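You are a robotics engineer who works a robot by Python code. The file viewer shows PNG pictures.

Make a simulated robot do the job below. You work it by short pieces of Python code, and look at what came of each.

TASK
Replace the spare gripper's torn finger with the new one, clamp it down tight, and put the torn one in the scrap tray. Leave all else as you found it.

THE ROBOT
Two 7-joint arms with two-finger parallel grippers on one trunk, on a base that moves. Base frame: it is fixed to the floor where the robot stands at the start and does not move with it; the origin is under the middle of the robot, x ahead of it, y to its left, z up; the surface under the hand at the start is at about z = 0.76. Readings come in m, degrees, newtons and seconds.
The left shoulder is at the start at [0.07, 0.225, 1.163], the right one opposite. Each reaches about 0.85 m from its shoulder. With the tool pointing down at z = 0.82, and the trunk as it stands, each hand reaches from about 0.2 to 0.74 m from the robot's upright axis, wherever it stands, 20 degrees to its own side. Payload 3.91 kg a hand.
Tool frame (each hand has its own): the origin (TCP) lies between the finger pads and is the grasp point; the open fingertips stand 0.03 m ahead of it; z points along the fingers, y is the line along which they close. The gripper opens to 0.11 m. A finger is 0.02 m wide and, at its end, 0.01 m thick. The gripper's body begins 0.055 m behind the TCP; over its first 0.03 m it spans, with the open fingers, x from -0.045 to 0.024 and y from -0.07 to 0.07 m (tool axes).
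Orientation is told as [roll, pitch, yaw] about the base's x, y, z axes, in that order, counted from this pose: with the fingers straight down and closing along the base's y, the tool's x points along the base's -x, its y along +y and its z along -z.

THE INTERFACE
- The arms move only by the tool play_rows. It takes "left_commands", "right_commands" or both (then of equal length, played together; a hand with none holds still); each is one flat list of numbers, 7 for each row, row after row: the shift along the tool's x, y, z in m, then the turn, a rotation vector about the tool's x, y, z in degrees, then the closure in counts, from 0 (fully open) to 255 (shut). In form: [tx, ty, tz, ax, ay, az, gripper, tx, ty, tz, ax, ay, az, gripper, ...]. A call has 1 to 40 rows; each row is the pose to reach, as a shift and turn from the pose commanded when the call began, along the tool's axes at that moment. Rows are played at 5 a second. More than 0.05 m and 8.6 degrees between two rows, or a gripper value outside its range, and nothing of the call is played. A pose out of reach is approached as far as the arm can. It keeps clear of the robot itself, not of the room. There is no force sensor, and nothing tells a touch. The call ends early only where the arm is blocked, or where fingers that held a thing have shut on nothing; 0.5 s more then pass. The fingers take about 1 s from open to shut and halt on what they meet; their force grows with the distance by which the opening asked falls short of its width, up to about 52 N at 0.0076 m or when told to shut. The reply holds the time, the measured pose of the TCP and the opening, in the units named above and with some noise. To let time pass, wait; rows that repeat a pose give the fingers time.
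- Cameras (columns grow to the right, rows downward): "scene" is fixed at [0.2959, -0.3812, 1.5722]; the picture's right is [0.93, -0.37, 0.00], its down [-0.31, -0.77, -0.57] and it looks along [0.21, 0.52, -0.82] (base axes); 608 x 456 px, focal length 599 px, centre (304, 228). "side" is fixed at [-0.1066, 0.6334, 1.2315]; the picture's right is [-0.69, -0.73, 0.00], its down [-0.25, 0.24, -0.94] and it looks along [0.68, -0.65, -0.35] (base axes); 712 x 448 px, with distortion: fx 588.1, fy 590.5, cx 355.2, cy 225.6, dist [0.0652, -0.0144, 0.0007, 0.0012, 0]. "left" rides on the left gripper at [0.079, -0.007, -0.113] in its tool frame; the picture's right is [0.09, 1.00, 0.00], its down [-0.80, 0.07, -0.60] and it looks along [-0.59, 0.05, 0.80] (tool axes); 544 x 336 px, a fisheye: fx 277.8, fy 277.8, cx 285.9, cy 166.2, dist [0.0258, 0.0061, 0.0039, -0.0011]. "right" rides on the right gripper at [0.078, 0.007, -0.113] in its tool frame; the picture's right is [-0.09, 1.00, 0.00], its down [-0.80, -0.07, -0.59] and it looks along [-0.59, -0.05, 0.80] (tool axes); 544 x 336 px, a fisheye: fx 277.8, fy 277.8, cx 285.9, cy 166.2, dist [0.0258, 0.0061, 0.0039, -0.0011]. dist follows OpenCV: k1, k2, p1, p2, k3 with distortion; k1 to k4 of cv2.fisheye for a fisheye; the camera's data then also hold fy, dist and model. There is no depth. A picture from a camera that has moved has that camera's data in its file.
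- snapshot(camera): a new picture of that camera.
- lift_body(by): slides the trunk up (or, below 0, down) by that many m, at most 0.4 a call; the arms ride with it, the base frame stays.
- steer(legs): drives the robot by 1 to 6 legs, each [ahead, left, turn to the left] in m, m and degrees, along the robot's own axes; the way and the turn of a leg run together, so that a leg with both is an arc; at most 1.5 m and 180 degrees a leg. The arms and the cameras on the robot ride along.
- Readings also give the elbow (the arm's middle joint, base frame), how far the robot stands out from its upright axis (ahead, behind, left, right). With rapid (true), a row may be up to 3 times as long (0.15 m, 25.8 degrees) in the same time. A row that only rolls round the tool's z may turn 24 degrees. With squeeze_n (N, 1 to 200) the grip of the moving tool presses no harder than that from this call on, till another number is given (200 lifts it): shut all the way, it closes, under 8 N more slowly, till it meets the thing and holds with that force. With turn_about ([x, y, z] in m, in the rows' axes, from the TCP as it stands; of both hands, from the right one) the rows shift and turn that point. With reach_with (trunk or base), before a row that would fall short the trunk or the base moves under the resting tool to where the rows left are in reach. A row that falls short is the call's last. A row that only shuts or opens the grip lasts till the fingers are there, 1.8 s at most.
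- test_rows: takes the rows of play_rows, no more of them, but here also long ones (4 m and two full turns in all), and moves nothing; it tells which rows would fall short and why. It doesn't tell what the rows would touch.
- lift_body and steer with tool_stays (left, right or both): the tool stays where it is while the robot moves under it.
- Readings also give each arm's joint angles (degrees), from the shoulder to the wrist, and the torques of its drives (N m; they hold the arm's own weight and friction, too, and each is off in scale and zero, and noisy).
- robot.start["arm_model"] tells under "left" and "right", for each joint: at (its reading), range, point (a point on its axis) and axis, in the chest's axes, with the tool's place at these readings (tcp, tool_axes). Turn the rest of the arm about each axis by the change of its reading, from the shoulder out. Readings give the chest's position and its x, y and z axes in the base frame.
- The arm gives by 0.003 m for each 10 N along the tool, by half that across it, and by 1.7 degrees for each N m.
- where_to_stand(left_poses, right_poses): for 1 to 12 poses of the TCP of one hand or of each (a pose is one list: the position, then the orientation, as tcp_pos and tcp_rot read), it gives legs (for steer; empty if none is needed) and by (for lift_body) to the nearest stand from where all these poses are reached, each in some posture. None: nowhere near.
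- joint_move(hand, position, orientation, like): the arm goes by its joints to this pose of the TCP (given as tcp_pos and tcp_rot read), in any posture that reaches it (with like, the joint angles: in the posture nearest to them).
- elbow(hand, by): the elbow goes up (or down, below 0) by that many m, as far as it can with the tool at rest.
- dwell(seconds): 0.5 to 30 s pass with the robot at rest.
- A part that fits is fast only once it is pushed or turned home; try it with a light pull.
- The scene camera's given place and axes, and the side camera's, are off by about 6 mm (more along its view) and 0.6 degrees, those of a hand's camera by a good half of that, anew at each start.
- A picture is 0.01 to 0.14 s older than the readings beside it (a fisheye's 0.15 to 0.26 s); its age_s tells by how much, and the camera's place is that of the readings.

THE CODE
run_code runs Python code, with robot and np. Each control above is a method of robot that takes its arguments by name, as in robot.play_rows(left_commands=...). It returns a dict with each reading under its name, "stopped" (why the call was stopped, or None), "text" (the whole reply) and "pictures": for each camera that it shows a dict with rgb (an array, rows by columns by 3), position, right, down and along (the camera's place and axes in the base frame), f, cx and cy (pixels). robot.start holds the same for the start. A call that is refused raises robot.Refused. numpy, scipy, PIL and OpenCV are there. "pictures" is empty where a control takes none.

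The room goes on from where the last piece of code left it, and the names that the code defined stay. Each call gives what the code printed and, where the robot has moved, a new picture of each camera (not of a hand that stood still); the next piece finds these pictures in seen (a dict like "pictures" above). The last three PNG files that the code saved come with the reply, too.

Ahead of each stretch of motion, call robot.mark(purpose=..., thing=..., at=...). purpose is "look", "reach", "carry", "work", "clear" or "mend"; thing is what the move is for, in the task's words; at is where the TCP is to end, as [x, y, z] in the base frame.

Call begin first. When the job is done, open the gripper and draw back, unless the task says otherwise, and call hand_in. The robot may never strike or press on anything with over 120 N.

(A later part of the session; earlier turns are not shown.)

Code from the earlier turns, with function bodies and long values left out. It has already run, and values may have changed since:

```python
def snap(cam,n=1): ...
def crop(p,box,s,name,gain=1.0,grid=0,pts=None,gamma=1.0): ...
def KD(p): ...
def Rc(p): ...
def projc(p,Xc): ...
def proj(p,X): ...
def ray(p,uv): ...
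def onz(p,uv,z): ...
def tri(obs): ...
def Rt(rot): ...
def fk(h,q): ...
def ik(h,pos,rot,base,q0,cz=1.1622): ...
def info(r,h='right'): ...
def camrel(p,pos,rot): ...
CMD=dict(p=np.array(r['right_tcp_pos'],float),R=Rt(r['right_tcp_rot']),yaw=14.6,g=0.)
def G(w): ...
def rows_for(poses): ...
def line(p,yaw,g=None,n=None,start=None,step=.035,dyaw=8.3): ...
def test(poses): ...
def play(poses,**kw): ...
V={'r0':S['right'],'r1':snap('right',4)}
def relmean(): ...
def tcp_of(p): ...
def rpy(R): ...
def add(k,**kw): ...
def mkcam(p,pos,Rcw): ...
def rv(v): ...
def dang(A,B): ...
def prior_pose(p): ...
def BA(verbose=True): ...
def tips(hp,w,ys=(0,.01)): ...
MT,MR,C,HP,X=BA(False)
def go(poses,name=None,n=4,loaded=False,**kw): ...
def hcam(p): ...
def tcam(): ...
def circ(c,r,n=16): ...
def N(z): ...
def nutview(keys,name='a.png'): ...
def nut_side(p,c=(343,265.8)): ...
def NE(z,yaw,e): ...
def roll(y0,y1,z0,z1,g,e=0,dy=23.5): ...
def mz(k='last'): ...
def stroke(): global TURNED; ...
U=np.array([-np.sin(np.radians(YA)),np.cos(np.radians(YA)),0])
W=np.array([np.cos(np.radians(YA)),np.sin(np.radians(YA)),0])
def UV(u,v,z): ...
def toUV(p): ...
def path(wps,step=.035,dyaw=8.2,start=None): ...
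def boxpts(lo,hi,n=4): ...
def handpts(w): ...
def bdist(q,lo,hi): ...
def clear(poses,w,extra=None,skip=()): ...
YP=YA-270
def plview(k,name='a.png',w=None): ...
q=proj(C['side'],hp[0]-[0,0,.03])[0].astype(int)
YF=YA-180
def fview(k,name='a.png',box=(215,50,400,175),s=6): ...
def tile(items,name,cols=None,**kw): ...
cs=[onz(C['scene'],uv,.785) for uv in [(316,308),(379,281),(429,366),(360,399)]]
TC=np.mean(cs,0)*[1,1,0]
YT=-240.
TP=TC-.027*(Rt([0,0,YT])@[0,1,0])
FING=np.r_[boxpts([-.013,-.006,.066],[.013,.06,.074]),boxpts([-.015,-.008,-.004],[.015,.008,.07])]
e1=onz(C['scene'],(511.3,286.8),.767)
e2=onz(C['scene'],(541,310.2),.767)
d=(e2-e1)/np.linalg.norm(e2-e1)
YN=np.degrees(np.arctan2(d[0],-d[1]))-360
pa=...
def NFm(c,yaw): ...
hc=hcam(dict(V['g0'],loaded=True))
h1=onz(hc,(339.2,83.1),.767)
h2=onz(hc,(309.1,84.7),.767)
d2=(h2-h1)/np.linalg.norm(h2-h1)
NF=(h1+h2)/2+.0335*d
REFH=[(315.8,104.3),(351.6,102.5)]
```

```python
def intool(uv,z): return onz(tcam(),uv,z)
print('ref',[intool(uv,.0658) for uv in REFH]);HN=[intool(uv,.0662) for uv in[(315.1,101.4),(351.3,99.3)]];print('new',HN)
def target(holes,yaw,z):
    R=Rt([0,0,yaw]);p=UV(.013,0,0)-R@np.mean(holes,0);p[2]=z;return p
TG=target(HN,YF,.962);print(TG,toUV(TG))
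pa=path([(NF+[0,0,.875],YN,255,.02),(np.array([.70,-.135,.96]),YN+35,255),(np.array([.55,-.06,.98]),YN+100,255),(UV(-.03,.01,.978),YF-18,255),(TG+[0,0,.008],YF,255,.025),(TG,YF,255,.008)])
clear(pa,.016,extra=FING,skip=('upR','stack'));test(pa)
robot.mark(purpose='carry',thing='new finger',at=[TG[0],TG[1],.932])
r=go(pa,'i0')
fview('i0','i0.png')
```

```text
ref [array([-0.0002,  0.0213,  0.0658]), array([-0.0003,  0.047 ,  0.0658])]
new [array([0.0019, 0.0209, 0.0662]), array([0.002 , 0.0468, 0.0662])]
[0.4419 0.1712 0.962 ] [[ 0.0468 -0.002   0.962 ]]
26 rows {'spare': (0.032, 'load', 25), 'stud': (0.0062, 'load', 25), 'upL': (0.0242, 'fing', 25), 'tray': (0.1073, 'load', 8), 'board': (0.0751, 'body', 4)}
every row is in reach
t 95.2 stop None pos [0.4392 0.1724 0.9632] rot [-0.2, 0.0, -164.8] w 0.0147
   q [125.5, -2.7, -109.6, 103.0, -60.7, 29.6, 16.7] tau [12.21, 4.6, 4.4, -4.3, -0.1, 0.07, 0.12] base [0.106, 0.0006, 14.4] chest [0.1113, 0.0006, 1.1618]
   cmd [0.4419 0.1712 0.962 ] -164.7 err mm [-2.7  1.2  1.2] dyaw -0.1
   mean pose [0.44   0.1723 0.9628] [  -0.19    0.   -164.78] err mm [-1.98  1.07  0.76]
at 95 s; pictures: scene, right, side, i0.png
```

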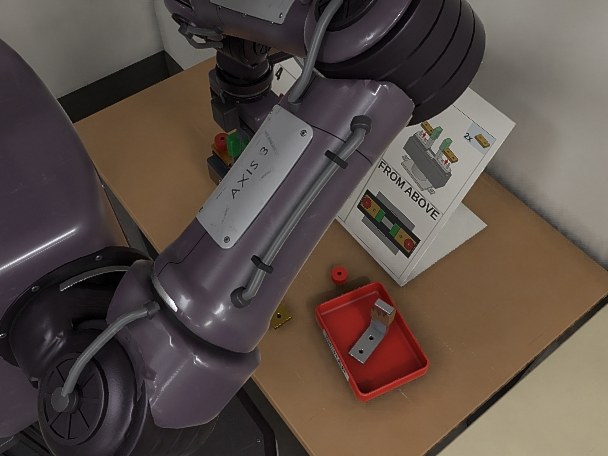

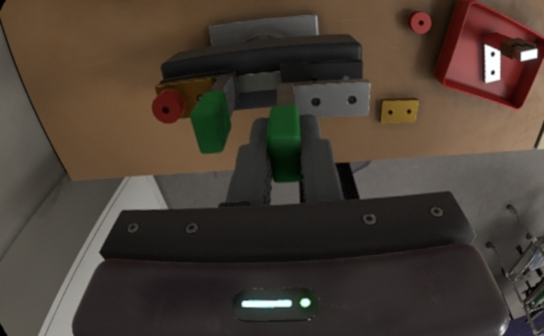

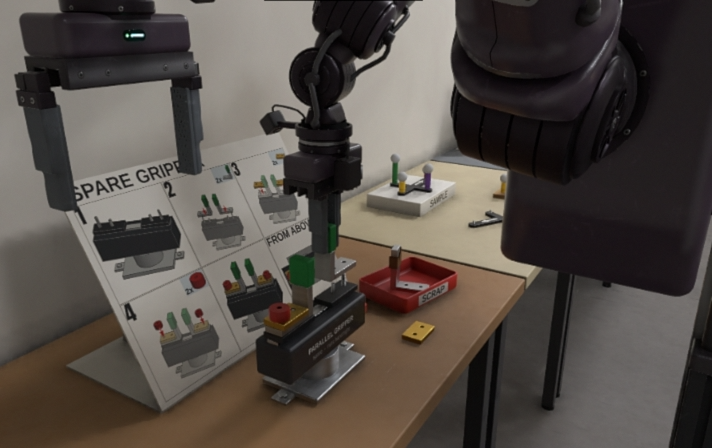

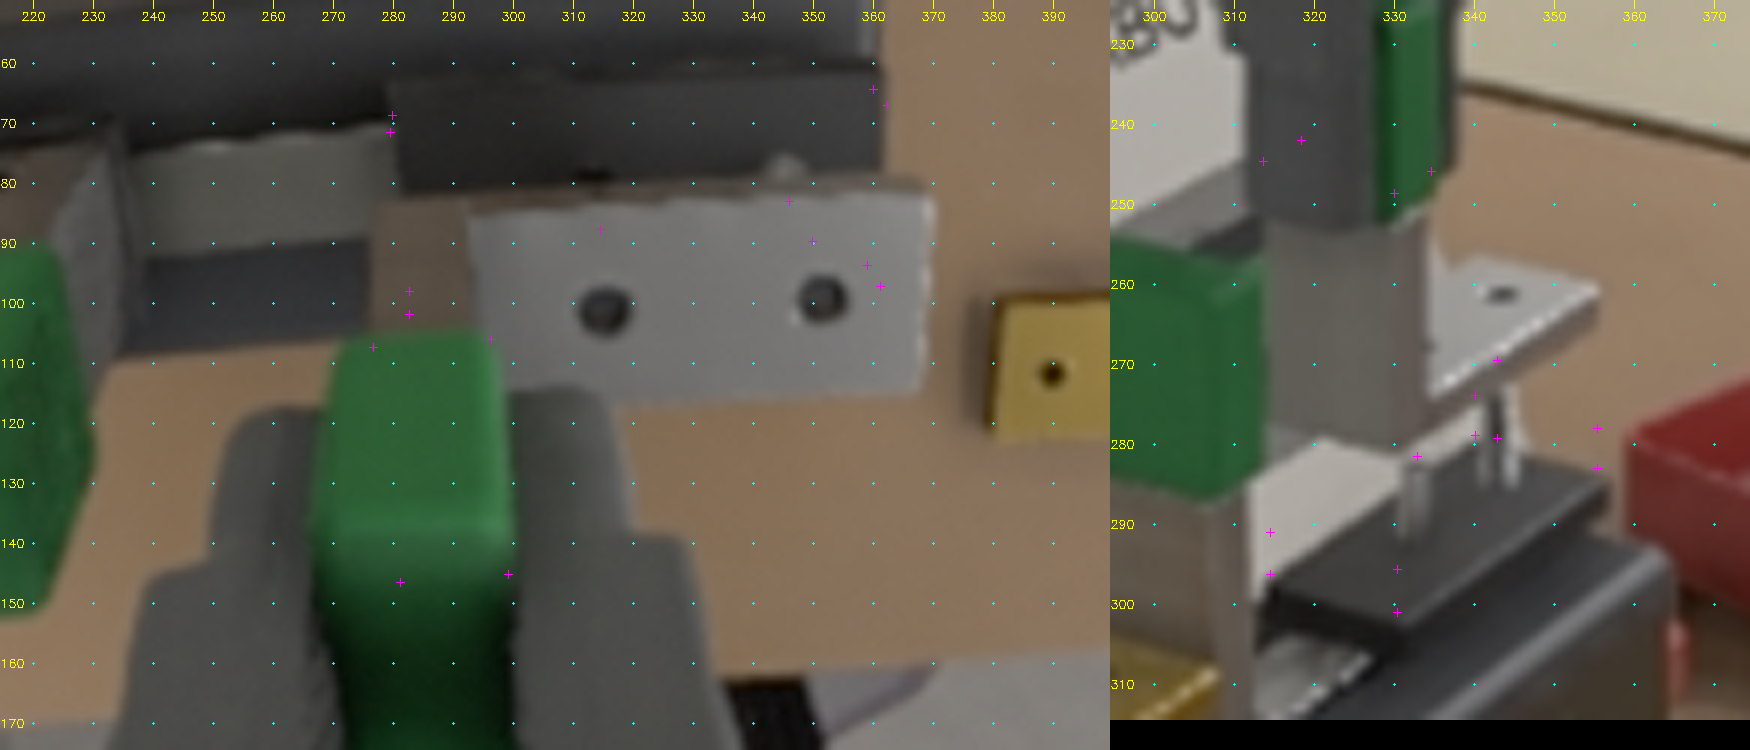

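```python
def blob(p,c,r=5,ch=0):
    a=p['rgb'][...,ch].astype(float);x,y=c
    for it in range(4):
        xi,yi=int(round(x)),int(round(y));yy,xx=np.mgrid[yi-r-2:yi+r+3,xi-r-2:xi+r+3];w=a[yy,xx]
        d=np.hypot(xx-x,yy-y);bg=np.median(w[(d>r)&(d<r+1.5)]);lo=w[d<r].min()
        m=np.clip((bg-w)/(bg-lo)-.25,0,.45)*(d<=r);x,y=(m*xx).sum()/m.sum(),(m*yy).sum()/m.sum()
    return np.array([x,y])
def vispose(k):
    p=dict(V[k],loaded=True);hc=hcam(p);tp,tR=prior_pose(p)
    uv=blob(p,proj(hc,X['nutL'])[0]);e=X['nutL']-onz(hc,uv,X['nutL'][2])
    return tp+e,tR,e
HR=[intool(uv,.0658) for uv in REFH]
def holes(k,H):
    tp,tR,e=vispose(k);print(k,'vis corr',(e*1000).round(2),'holes u,v,z mm',((toUV(np.array([tp+tR@h for h in H]))-[[.026,0,0],[0,0,0]])*1000).round(2).tolist())
for k in('f1','f2'): holes(k,HR)
holes('i0',HN)
T2=TG-.0005*U+.0007*W
robot.mark(purpose='work',thing='new finger',at=[TG[0],TG[1],.932])
def atz(p,z): return np.array([p[0],p[1],z])
r=go([(atz(T2,z),YF,255) for z in(.960,.958,.956,.954,.952)],'i1',loaded=True)
holes('i1',HN);fview('i1','i1.png')
```

```text
f1 vis corr [-0.64  1.24  0.  ] holes u,v,z mm [[0.61, -0.14, 865.61], [0.91, -0.21, 865.63]]
f2 vis corr [-0.77  1.46  0.  ] holes u,v,z mm [[-0.77, -0.78, 896.7], [-0.48, -0.86, 896.74]]
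i0 vis corr [-0.61  1.03  0.  ] holes u,v,z mm [[2.87, -2.05, 896.49], [2.98, -1.94, 896.4]]
t 96.4 stop None pos [0.4422 0.1707 0.9523] rot [-0.1, 0.0, -164.8] w 0.0147
   q [124.2, -2.8, -110.6, 103.1, -60.1, 28.1, 16.6] tau [12.22, 5.14, 4.14, -4.06, -0.05, 0.06, 0.05] base [0.106, 0.0006, 14.4] chest [0.1111, 0.001, 1.1618]
   cmd [0.4427 0.1709 0.952 ] -164.7 err mm [-0.5 -0.2  0.3] dyaw -0.1
   mean pose [0.4432 0.1709 0.9519] [  -0.08    0.01 -164.78] err mm [ 0.46 -0.04 -0.06]
i1 vis corr [-1.59  1.67  0.  ] holes u,v,z mm [[1.41, -0.06, 885.71], [1.51, 0.05, 885.68]]
at 96 s; pictures: scene, right, side, i1.png
```

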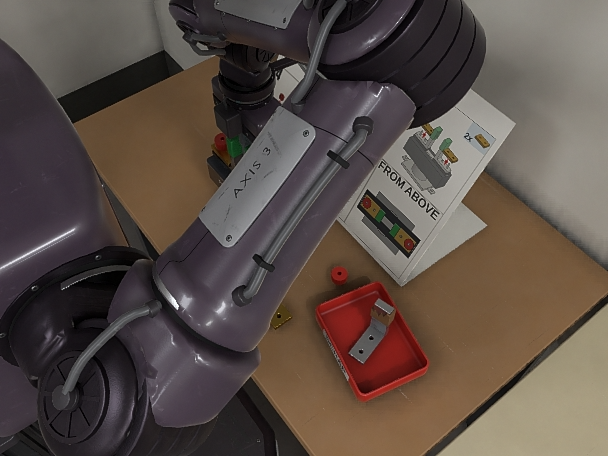

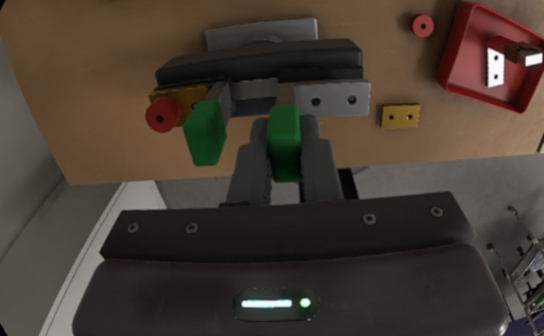

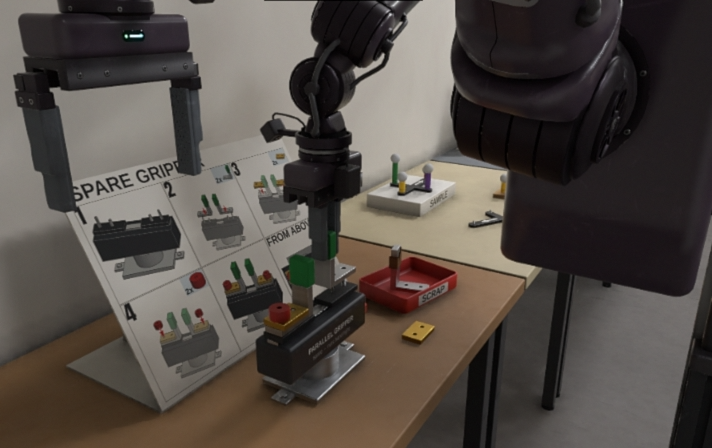

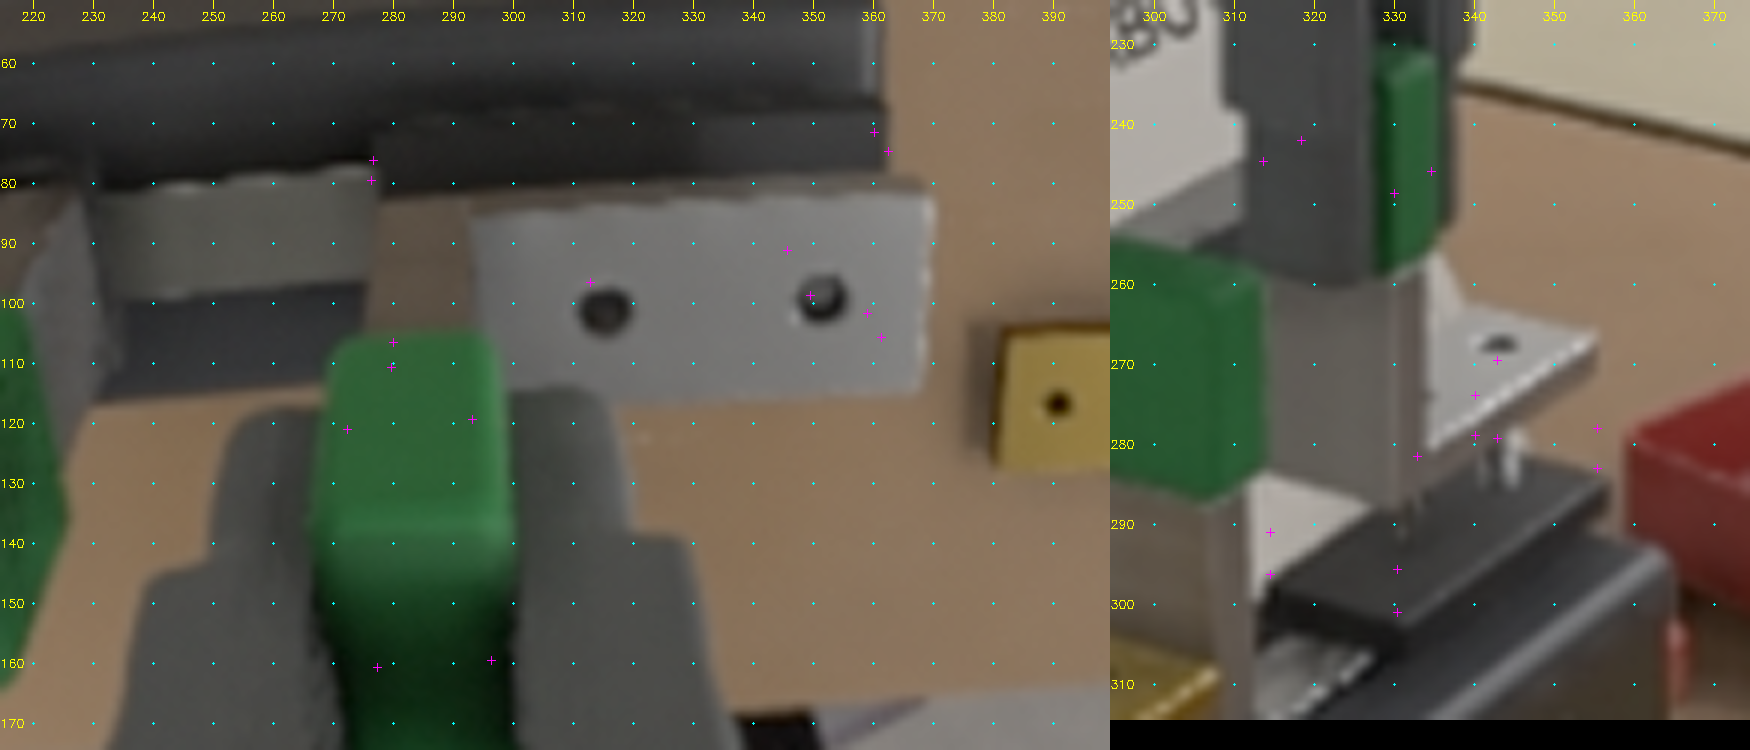

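```python
T3=TG-.0007*U+.0004*W
r=go([(atz(T3,z),YF,255) for z in(.949,.946,.943,.939,.935,.931,.927)],'i2',loaded=True)
holes('i2',HN);fview('i2','i2.png')
tile([(V['f1']['side'],(305,255,365,310),14),(V['i2']['side'],(305,255,365,310),14)],'i2b.png',gamma=.7,grid=10)
```

```text
t 98.2 stop None pos [0.443  0.1709 0.9329] rot [0.1, 0.2, -165.0] w 0.0147
   q [122.0, -4.0, -112.2, 102.5, -59.2, 25.7, 16.7] tau [9.02, 2.33, 2.22, -1.65, 0.16, 0.18, 0.05] base [0.106, 0.0006, 14.4] chest [0.11, 0.0009, 1.1628]
   cmd [0.4425 0.1707 0.927 ] -164.7 err mm [0.5 0.2 5.9] dyaw -0.3
   mean pose [0.4426 0.1714 0.9325] [   0.08    0.21 -164.94] err mm [0.05 0.79 5.55]
i2 vis corr [-0.62  1.08  0.  ] holes u,v,z mm [[1.09, 0.43, 866.39], [1.2, 0.46, 866.42]]
at 98 s; pictures: scene, right, side, i2.png, i2b.png
```

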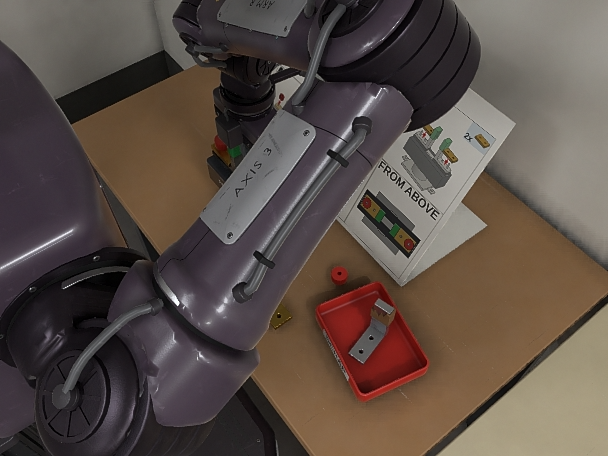

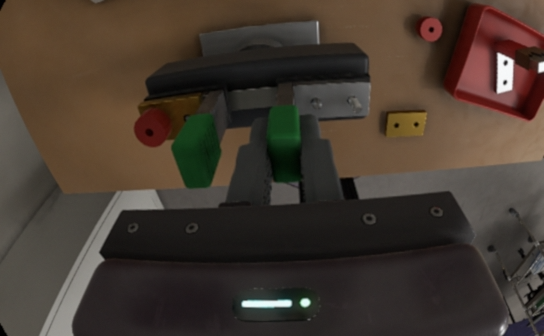

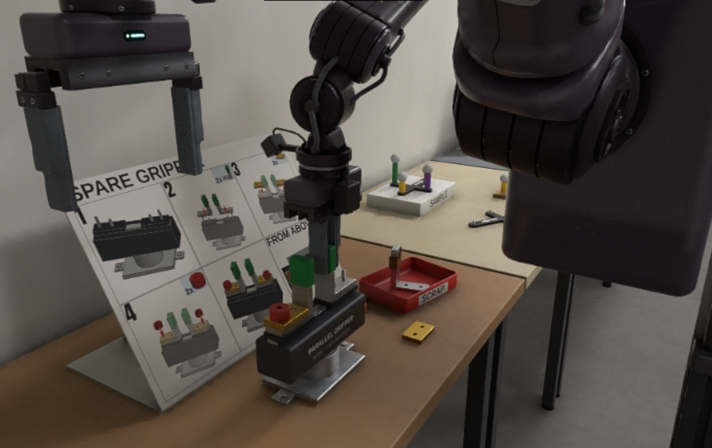

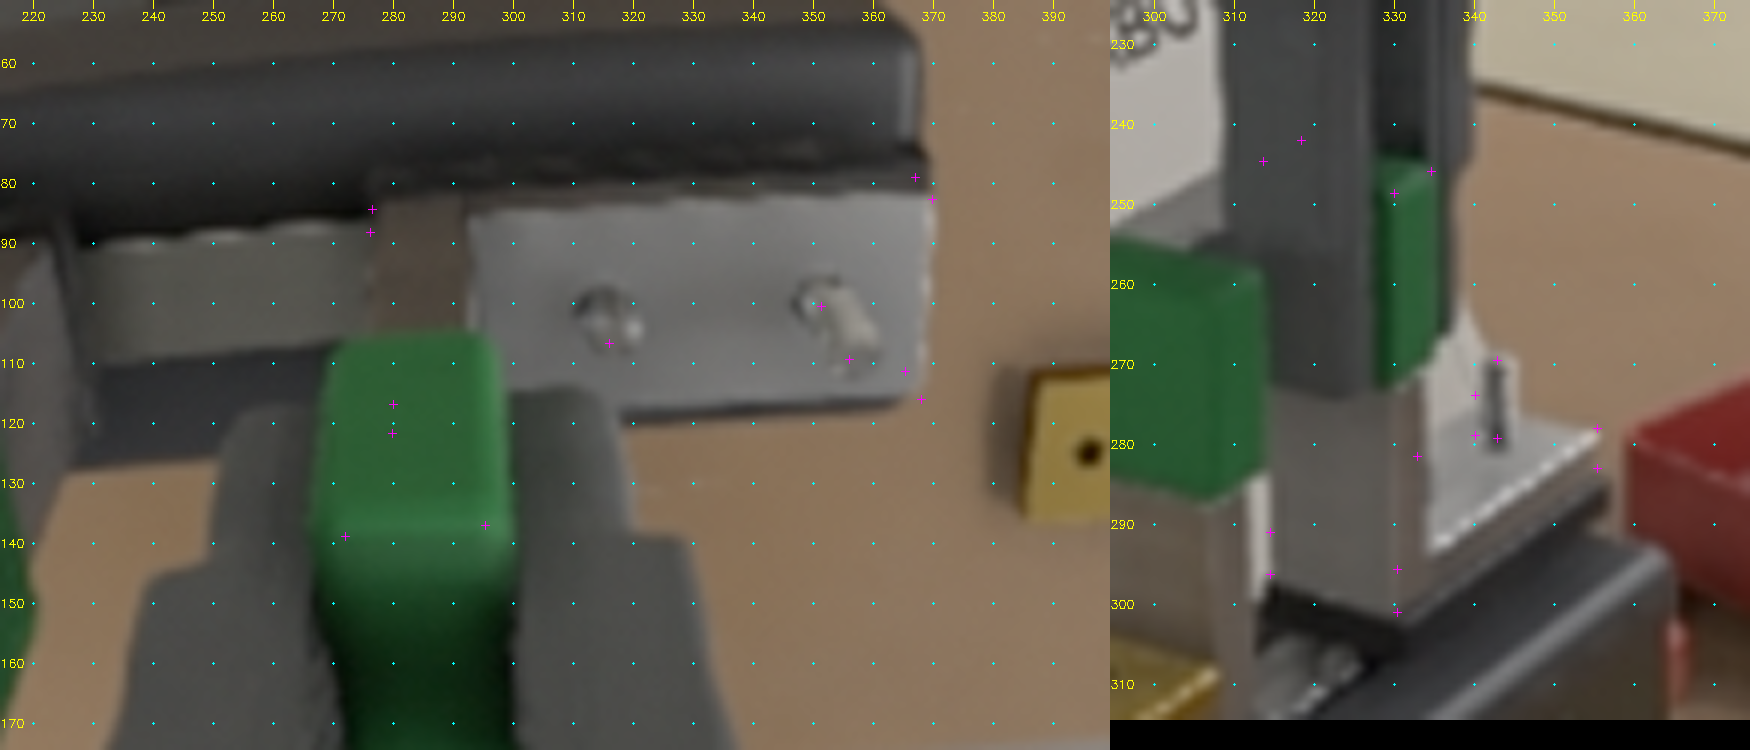

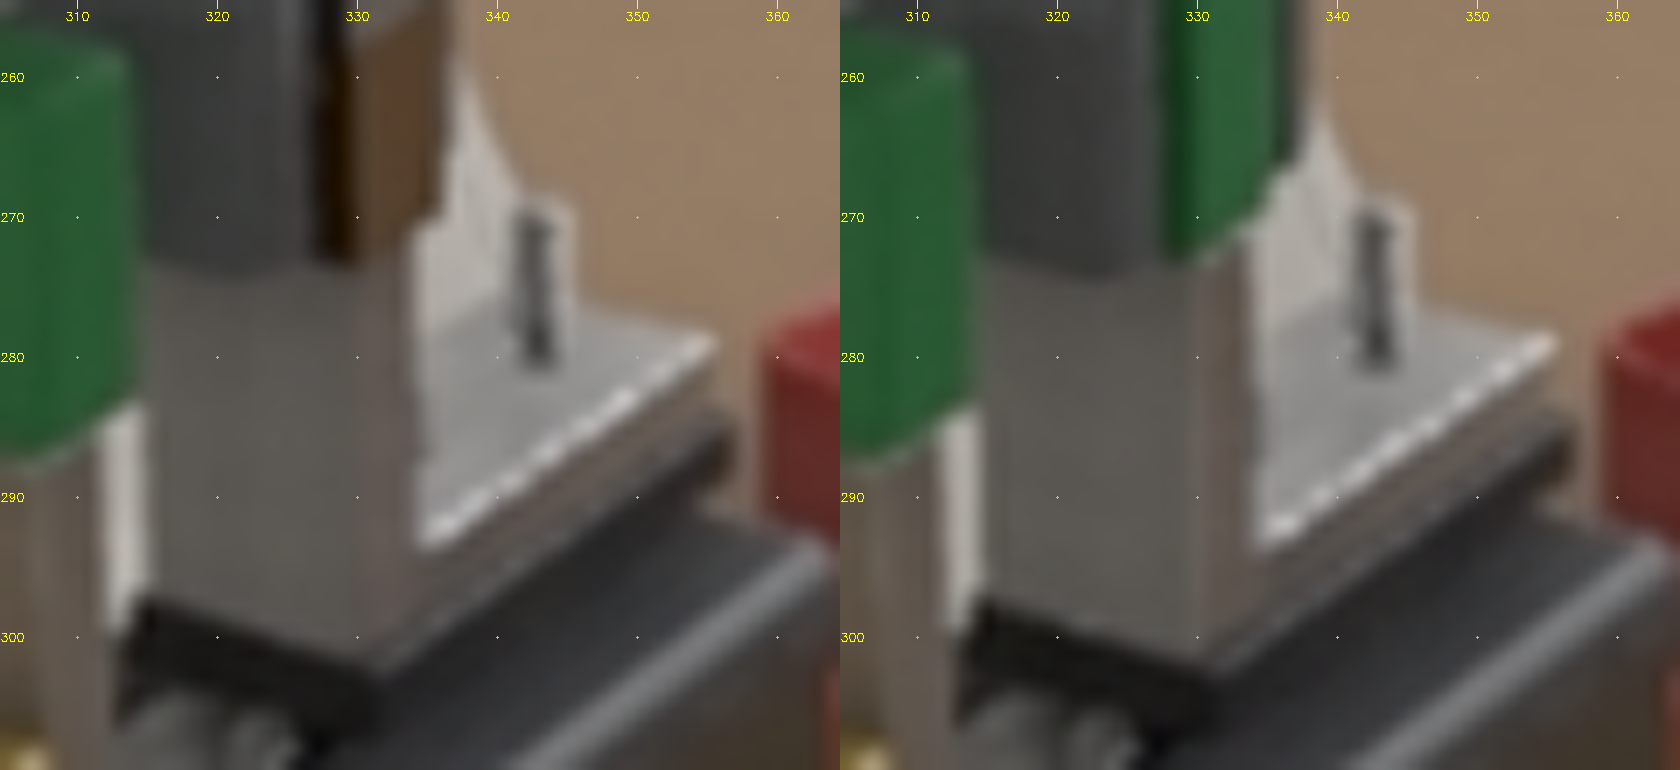

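```python
HP0=[intool(blob(V['p3'],c,7),.0235) for c in[(287.3,156),(283.7,117)]];print('plate holes in hand at removal',HP0)
tp,tR=prior_pose(V['p4']);PC=tp+tR@np.mean(HP0,0);print('plate centre',PC)
hc=hcam(V['p5']);print([onz(hc,blob(V['p5'],proj(hc,tp+tR@h)[0],7),.7657) for h in HP0])
PC2=np.mean([onz(hc,blob(V['p5'],proj(hc,tp+tR@h)[0],7),.7657) for h in HP0],0);PC=(PC+PC2)/2
robot.mark(purpose='clear',thing='new finger',at=list(atz(T3,.975)))
r=go([(atz(T3,.9315),YF,255),(atz(T3,.9315),YF,G(.032))],'i3')
pa=path([(atz(T3,.975),YF,G(.032),.025),(UV(-.01,-.02,.985),YF-25,G(.04)),(atz(PC,.92)+[.003,.012,0],YP+25,G(.044)),(atz(PC,.84),YP,G(.044)),(atz(PC,.803),YP,G(.044),.025)])
clear(pa,.036)
robot.mark(purpose='reach',thing='clamp plate',at=list(atz(PC,.79)))
r=go(pa+[(atz(PC,z),YP,G(.044)) for z in(.795,.790)],'q0')
s=snap('side',6);hp=prior_pose(dict(V['q0'],loaded=True))
REFP=[(287.3,156),(283.7,117)]
tile([(V['q0'],(230,65,345,185),7,REFP),(s,(q[0]-30,q[1]-35,q[0]+30,q[1]+20),14,proj(C['side'],tips(hp,.046)))],'q0.png',gamma=.7,grid=10)
```

```text
plate holes in hand at removal [array([-0.0132,  0.0004,  0.0235]), array([0.0128, 0.    , 0.0235])]
plate centre [0.4056 0.0175 0.7657]
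[array([0.4007, 0.0304, 0.7657]), array([0.4077, 0.0048, 0.7657])]
t 98.8 stop None pos [0.4416 0.1712 0.9305] rot [0.2, 0.0, -164.9] w 0.0321
   q [121.9, -3.9, -112.2, 102.8, -59.3, 25.6, 16.8] tau [12.53, 5.58, 4.45, -3.22, -0.06, -0.01, 0.06] base [0.106, 0.0006, 14.4] chest [0.1108, 0.0017, 1.1623]
   cmd [0.4425 0.1707 0.9315] -164.7 err mm [-0.9  0.5 -1. ] dyaw -0.2
   mean pose [0.4424 0.1714 0.9304] [   0.2     0.04 -164.86] err mm [-0.09  0.73 -1.12]
15 rows {'spare': (0.0267, 'body', 14), 'stack': (0.0326, 'body', 14), 'stud': (0.0424, 'fing', 0), 'upR': (0.0101, 'fing', 0), 'upL': (0.0149, 'fing', 0), 'tray': (0.0335, 'fing', 14), 'board': (0.1457, 'body', 14)}
t 102.5 stop None pos [0.4047 0.0197 0.7907] rot [0.0, 0.0, 105.2] w 0.0438
   q [99.4, 16.3, -122.3, 124.7, -60.3, -8.7, 102.8] tau [11.86, -0.07, 4.16, 0.99, -0.11, 0.07, 0.07] base [0.106, 0.0006, 14.4] chest [0.1111, 0.0011, 1.1621]
   cmd [0.4049 0.0175 0.79  ] -254.7 err mm [-0.2  2.2  0.7] dyaw -0.1
   mean pose [0.4052 0.0192 0.7908] [  0.05   0.01 105.23] err mm [0.28 1.71 0.83]
at 103 s; pictures: scene, right, side, q0.png
```

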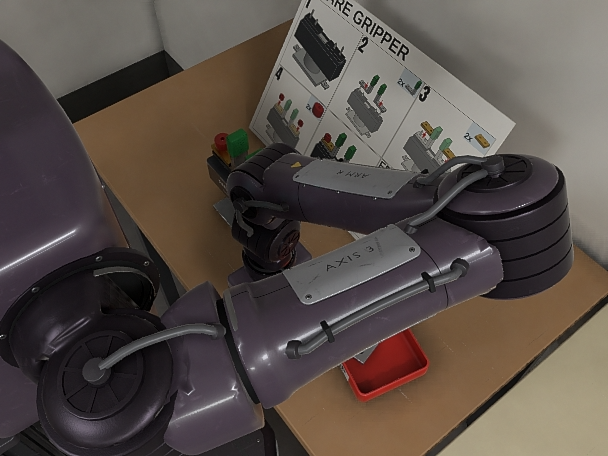

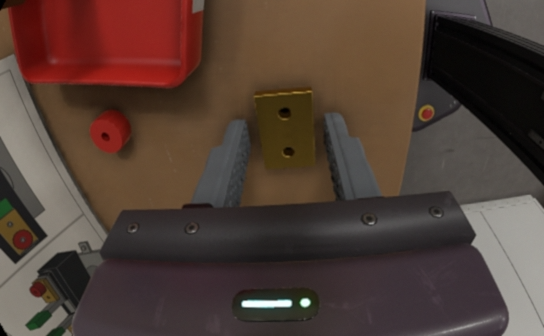

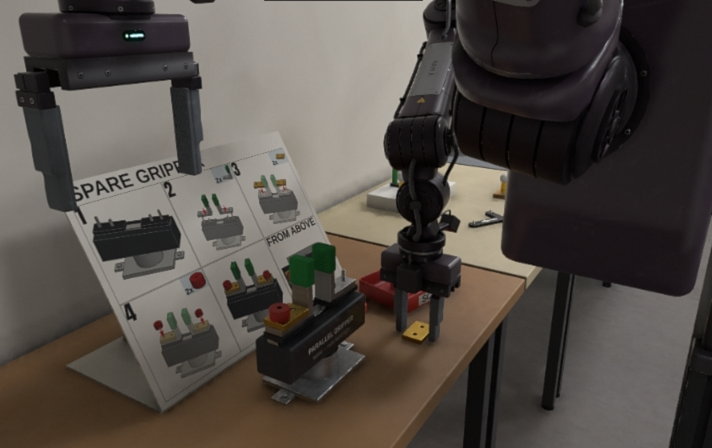

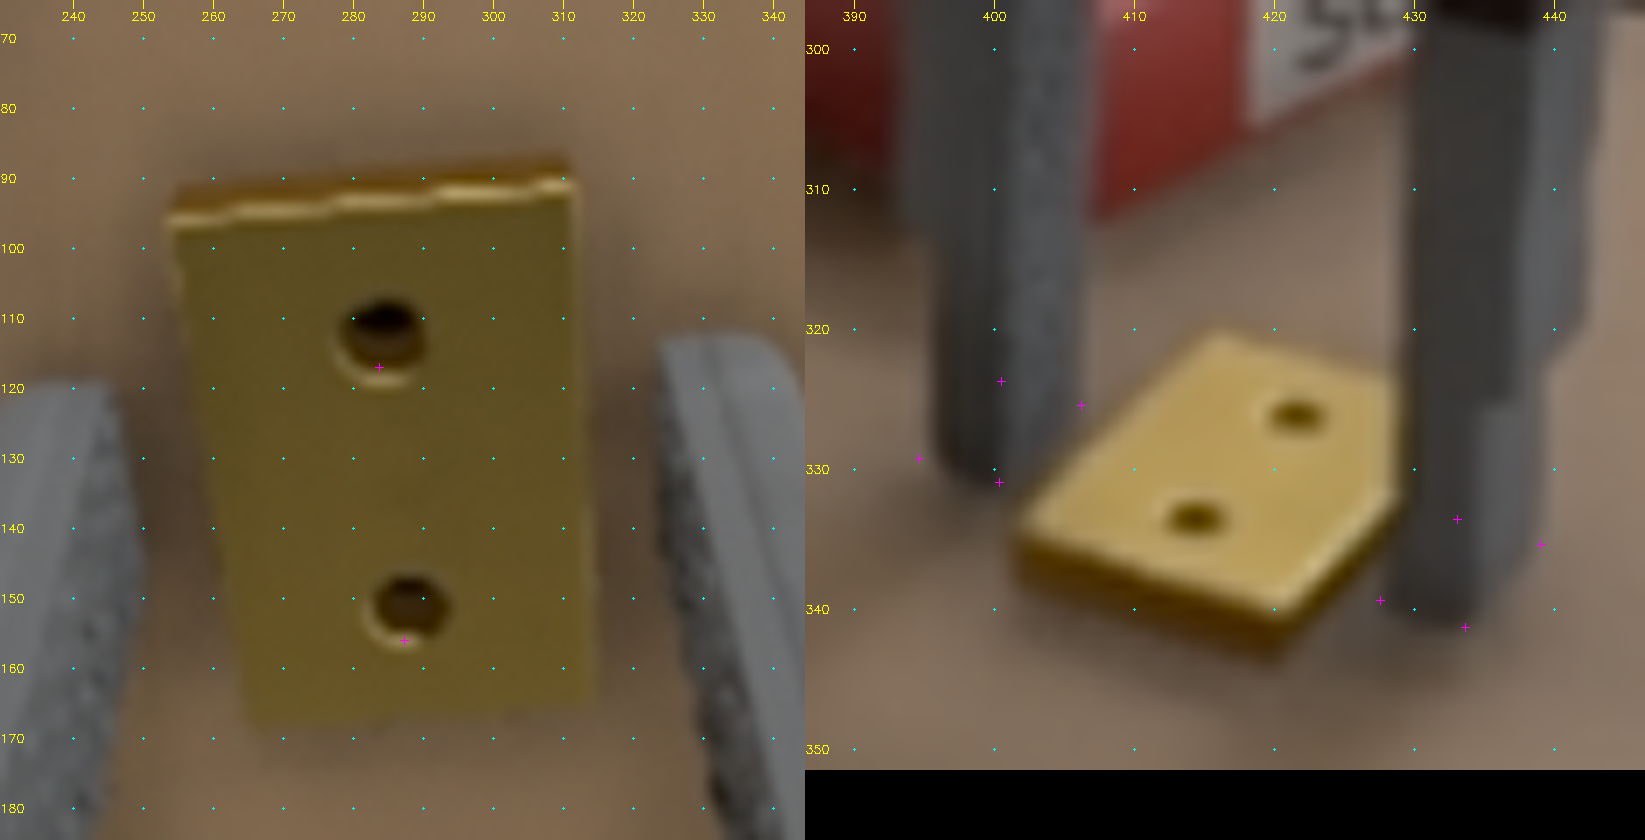

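```python
pg=atz(PC,.7888)-.0005*U
r=go([(pg,YP,G(.044)),(pg,YP,255)],'q1',loaded=True)
zt=mz('q1')[2]-.765
HPn=[intool(blob(V['q1'],c,7),zt) for c in[(287.3,154),(283.7,115)]];print(zt,HPn,np.linalg.norm(HPn[0]-HPn[1]))
s=snap('side',6);hp=prior_pose(V['q1'])
tile([(V['q1'],(230,65,345,185),7,REFP),(s,(q[0]-30,q[1]-35,q[0]+30,q[1]+20),14,proj(C['side'],tips(hp,.033)))],'q1.png',gamma=.7,grid=10)
if abs(r['right_gripper_width']-.0312)<.001 and zt<.026:
    TG=target(HPn,YP,.874+zt+.021);print(TG,toUV(TG))
    pa=path([(atz(PC,.83),YP,255,.02),(atz(PC,.90)+[.005,.012,0],YP,255),(UV(-.02,-.008,.925),YP,255),(TG-.004*U+[0,0,.002],YP,255,.015),(TG,YP,255,.005)])
    clear(pa,.032,extra=boxpts([-.026,-.016,.023],[.026,.016,.031]))
    robot.mark(purpose='carry',thing='clamp plate',at=list(atz(TG,.874+zt)))
    r=go(pa,'q2');plview('q2','q2.png')
    print([blob(V[k],c,7) for k in('q1','q2') for c in[(287.3,154),(283.7,115)]])
```

```text
t 103.4 stop None pos [0.404  0.0182 0.7909] rot [-0.2, 0.0, 105.2] w 0.0315
   q [99.2, 16.4, -122.4, 124.9, -60.2, -9.2, 102.8] tau [10.68, -0.78, 3.89, 0.48, 0.26, 0.19, 0.07] base [0.106, 0.0006, 14.4] chest [0.1108, 0.0009, 1.1622]
   cmd [0.405  0.0171 0.7888] -254.7 err mm [-1.   1.1  2.1] dyaw -0.1
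   mean pose [0.4045 0.0179 0.7908] [ -0.15   0.   105.26] err mm [-0.49  0.8   2.  ]
0.025800731653787934 [array([-0.0141, -0.0001,  0.0258]), array([ 0.0125, -0.    ,  0.0258])] 0.026582036769800248
[0.4529 0.1383 0.9208] [[ 0.0122 -0.      0.9208]]
10 rows {'spare': (0.0279, 'body', 0), 'stack': (0.0148, 'load', 9), 'stud': (0.0045, 'load', 9), 'upR': (0.0008, 'load', 9), 'upL': (0.0502, 'body', 9), 'tray': (0.0305, 'load', 0), 'board': (0.1298, 'fing', 9)}
t 106.5 stop None pos [0.4542 0.139  0.9197] rot [-0.1, 0.0, 105.2] w 0.0314
   q [112.7, 4.3, -107.0, 106.3, -69.0, 17.3, 101.1] tau [12.97, 3.19, 5.05, -2.22, -0.01, 0.14, 0.04] base [0.106, 0.0006, 14.4] chest [0.1104, 0.0015, 1.1634]
   cmd [0.4529 0.1383 0.9208] -254.7 err mm [ 1.3  0.7 -1.1] dyaw -0.1
   mean pose [0.454  0.1388 0.9194] [ -0.07   0.03 105.26] err mm [ 1.04  0.54 -1.39]
[array([287.4053, 154.3398]), array([283.7347, 115.1183]), array([286.7988, 151.8878]), array([283.5757, 115.3816])]
at 107 s; pictures: scene, right, side, q1.png, q2.png
```

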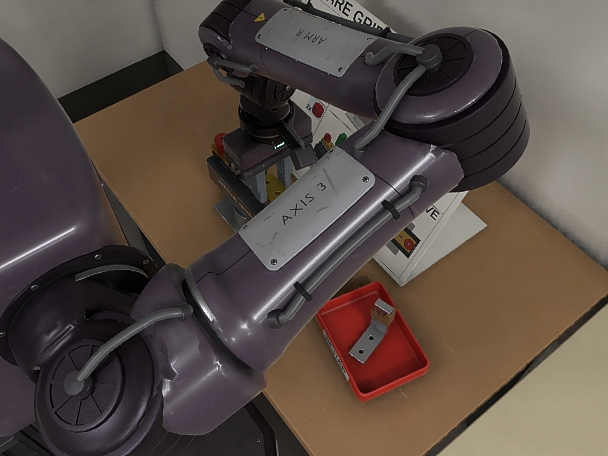

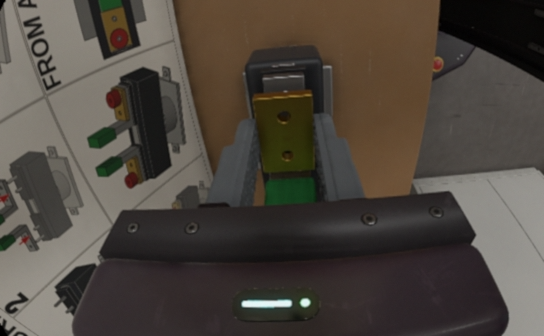

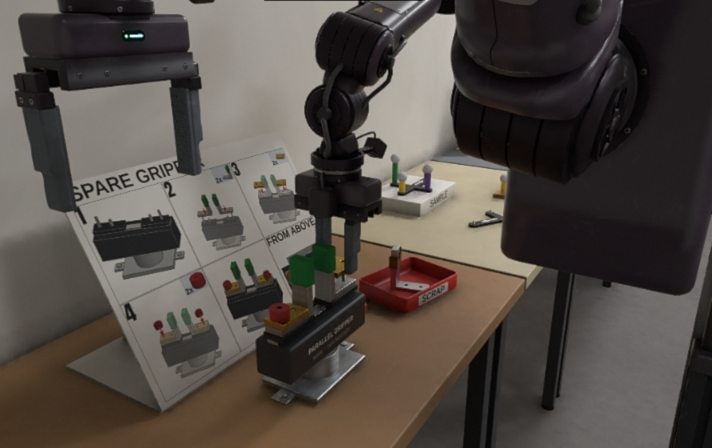

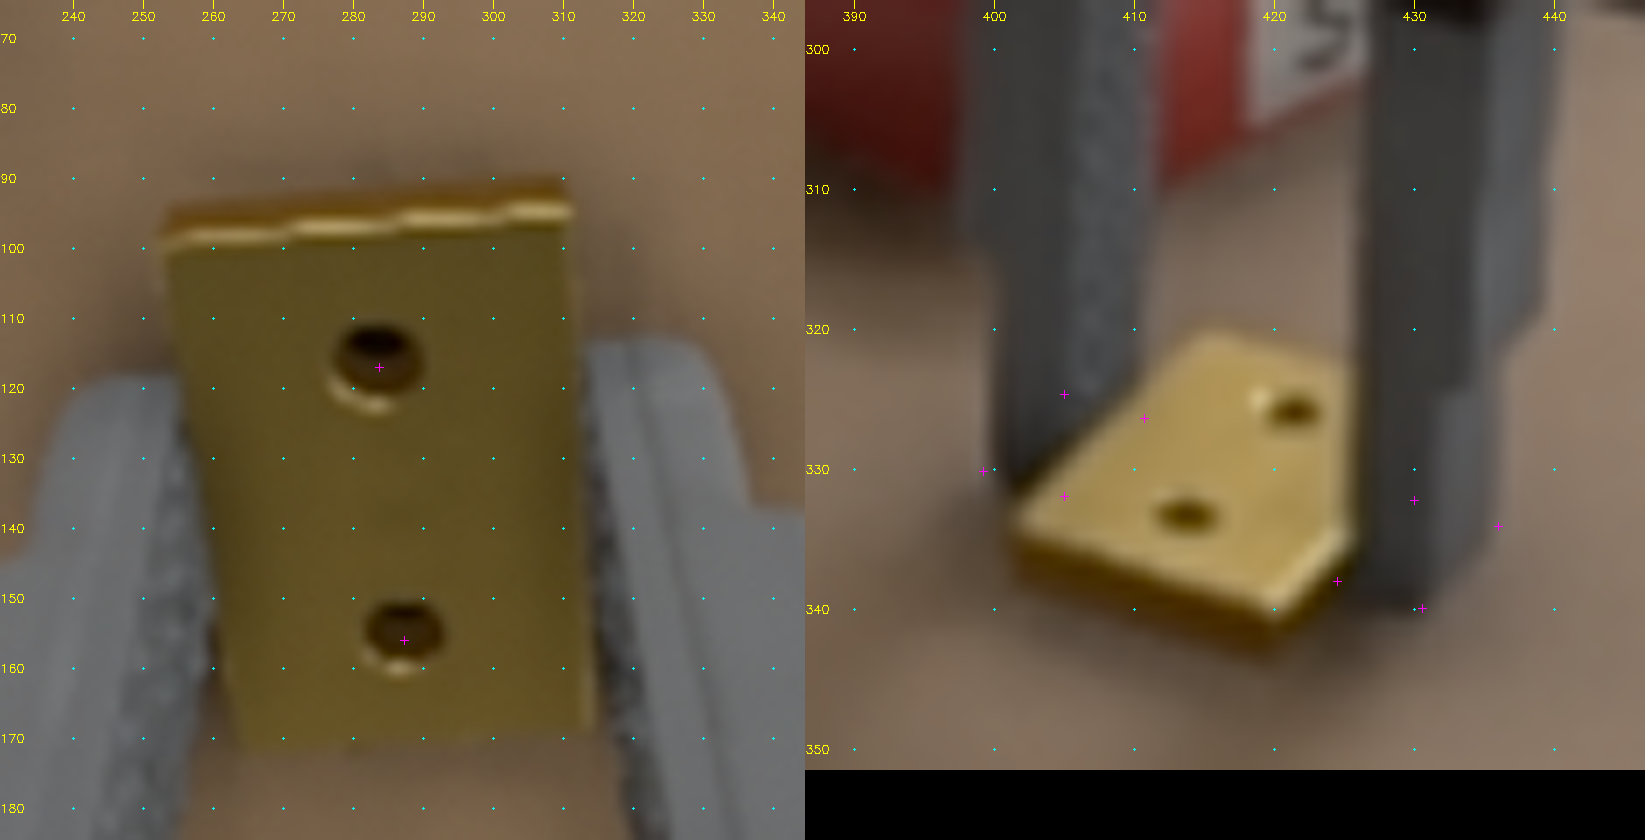

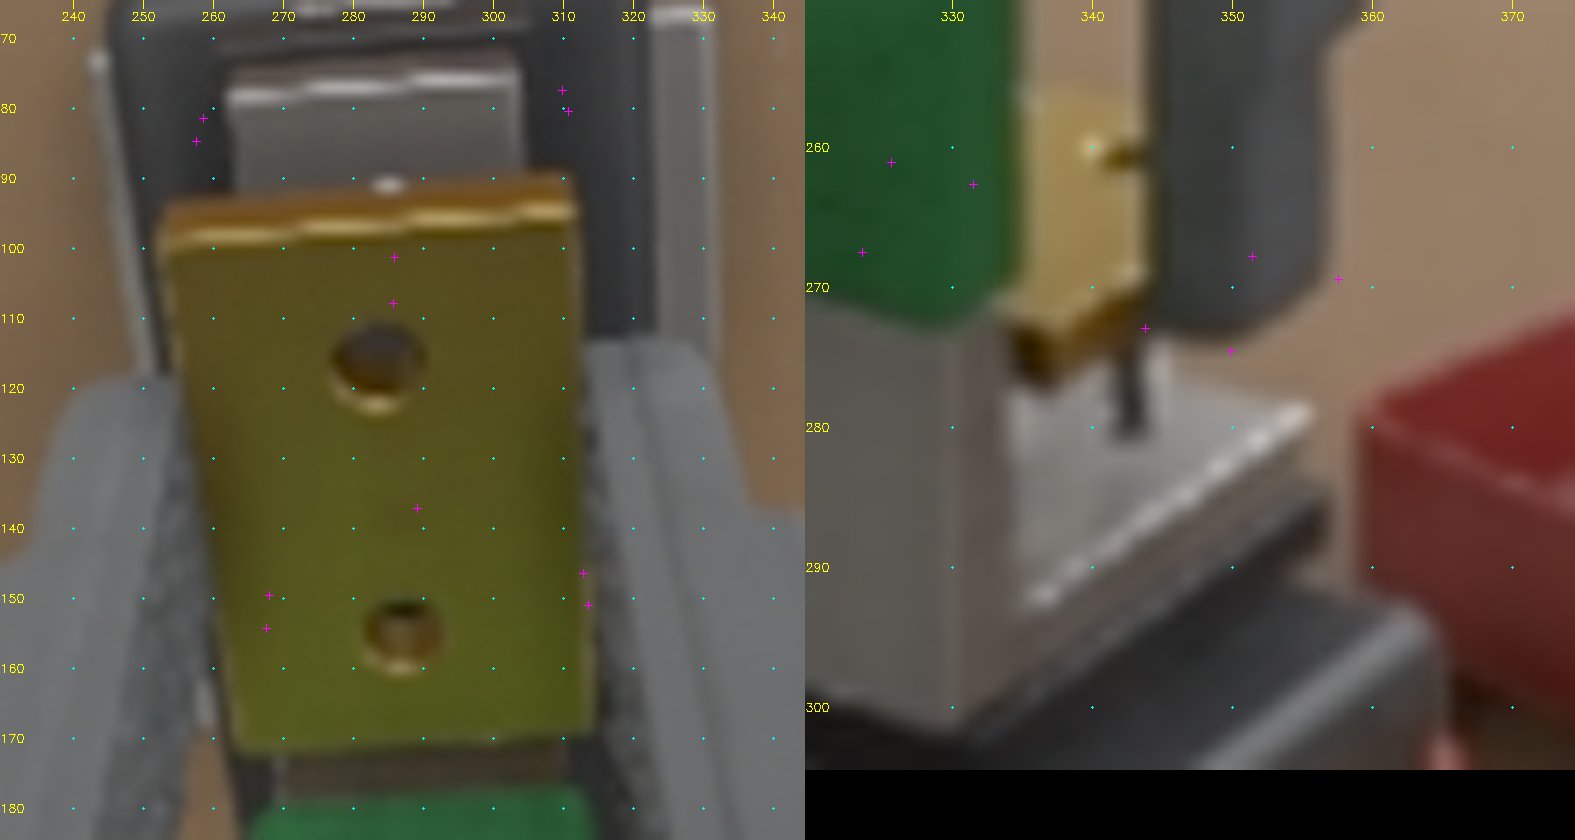

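```python
robot.mark(purpose='work',thing='clamp plate',at=list(UV(.0127,0,.8985)))
r=go([(UV(.0126,-.0004,z),YP,255) for z in(.918,.916,.914,.912,.9105)],'q3',loaded=True)
plview('q3','q3.png')
```

```text
t 107.8 stop None pos [0.4544 0.1396 0.9107] rot [-0.1, 0.1, 105.2] w 0.0314
   q [111.7, 3.8, -107.8, 106.0, -68.5, 16.2, 101.1] tau [13.05, 2.28, 5.01, -2.23, -0.09, 0.07, 0.07] base [0.106, 0.0006, 14.4] chest [0.1105, 0.0015, 1.1634]
   cmd [0.4525 0.1386 0.9105] -254.7 err mm [1.9 1.  0.2] dyaw -0.1
   mean pose [0.4538 0.1396 0.9107] [ -0.12   0.05 105.26] err mm [1.33 1.   0.21]
at 108 s; pictures: scene, right, side, q3.png
```

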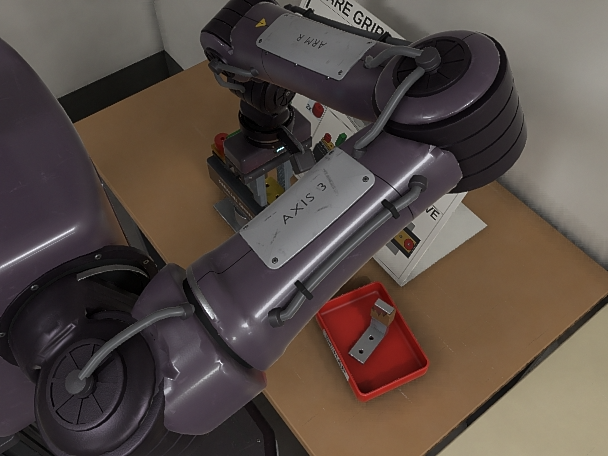

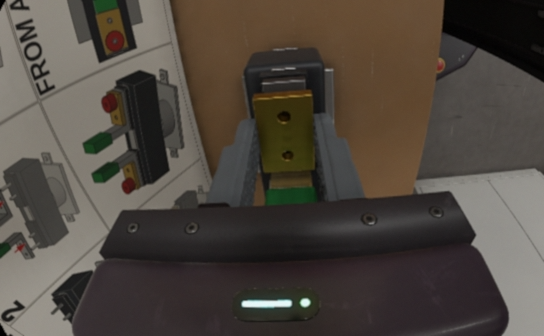

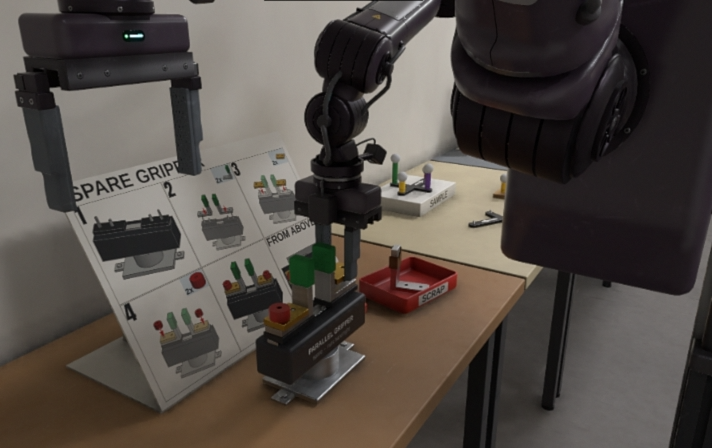

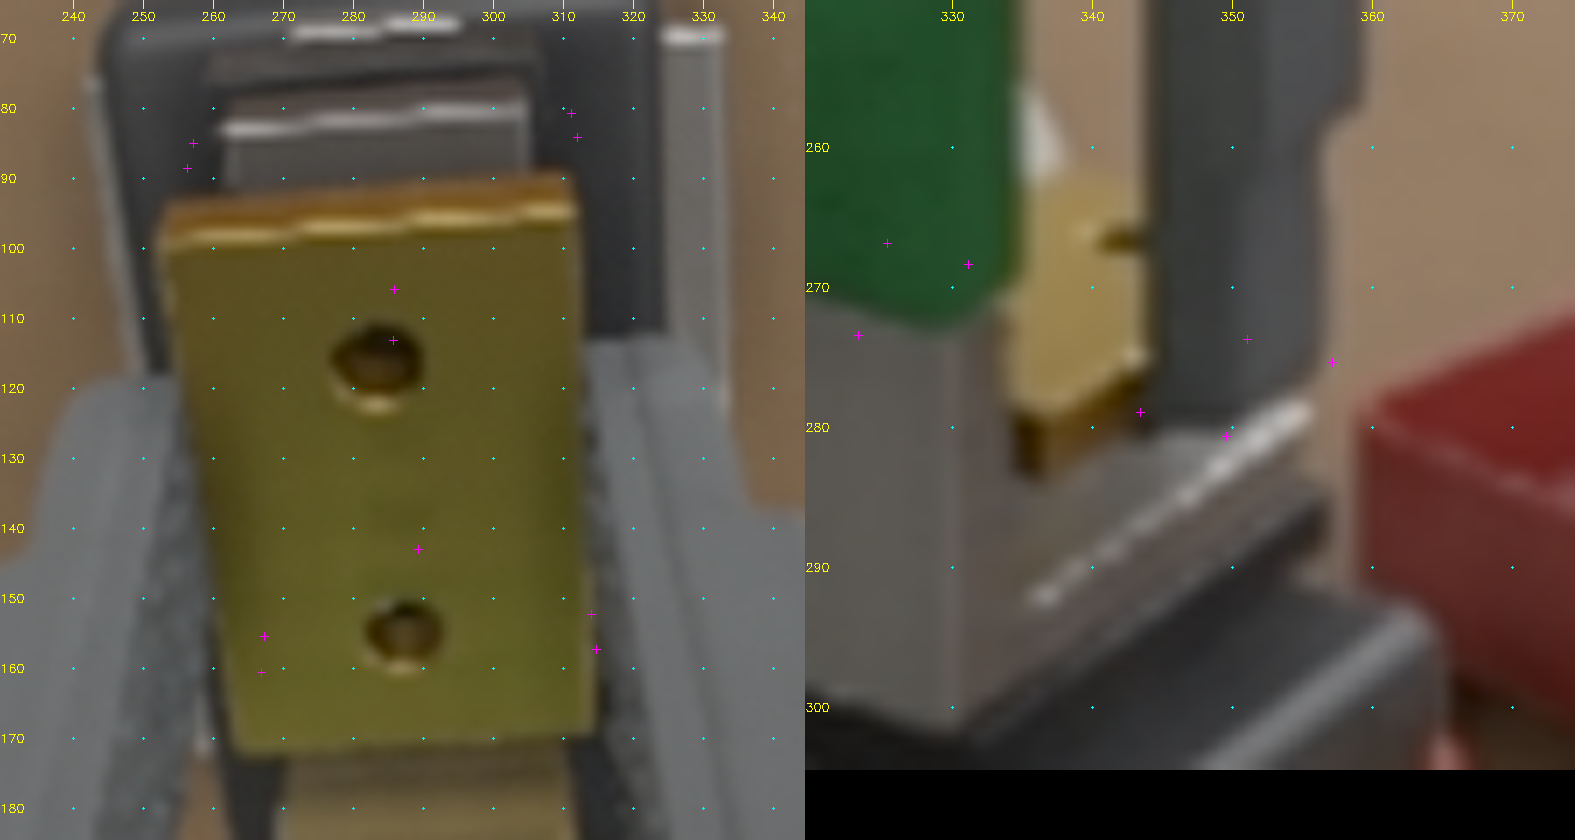

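```python
r=go([(UV(.0125,-.0008,z),YP,255) for z in(.909,.907,.905,.902,.899,.896,.894)],'q4',loaded=True)
plview('q4','q4.png')
```

```text
t 109.5 stop None pos [0.4541 0.1397 0.8985] rot [-0.1, 0.0, 105.2] w 0.0314
   q [110.2, 3.4, -108.9, 105.6, -67.7, 14.6, 101.0] tau [11.45, 2.11, 4.06, -1.27, 0.13, -0.06, 0.1] base [0.106, 0.0006, 14.4] chest [0.1099, 0.0013, 1.1636]
   cmd [0.4521 0.1384 0.894 ] -254.7 err mm [2.  1.3 4.5] dyaw -0.1
   mean pose [0.4537 0.1393 0.8987] [ -0.14   0.01 105.27] err mm [1.56 0.89 4.74]
at 110 s; pictures: scene, right, side, q4.png
```

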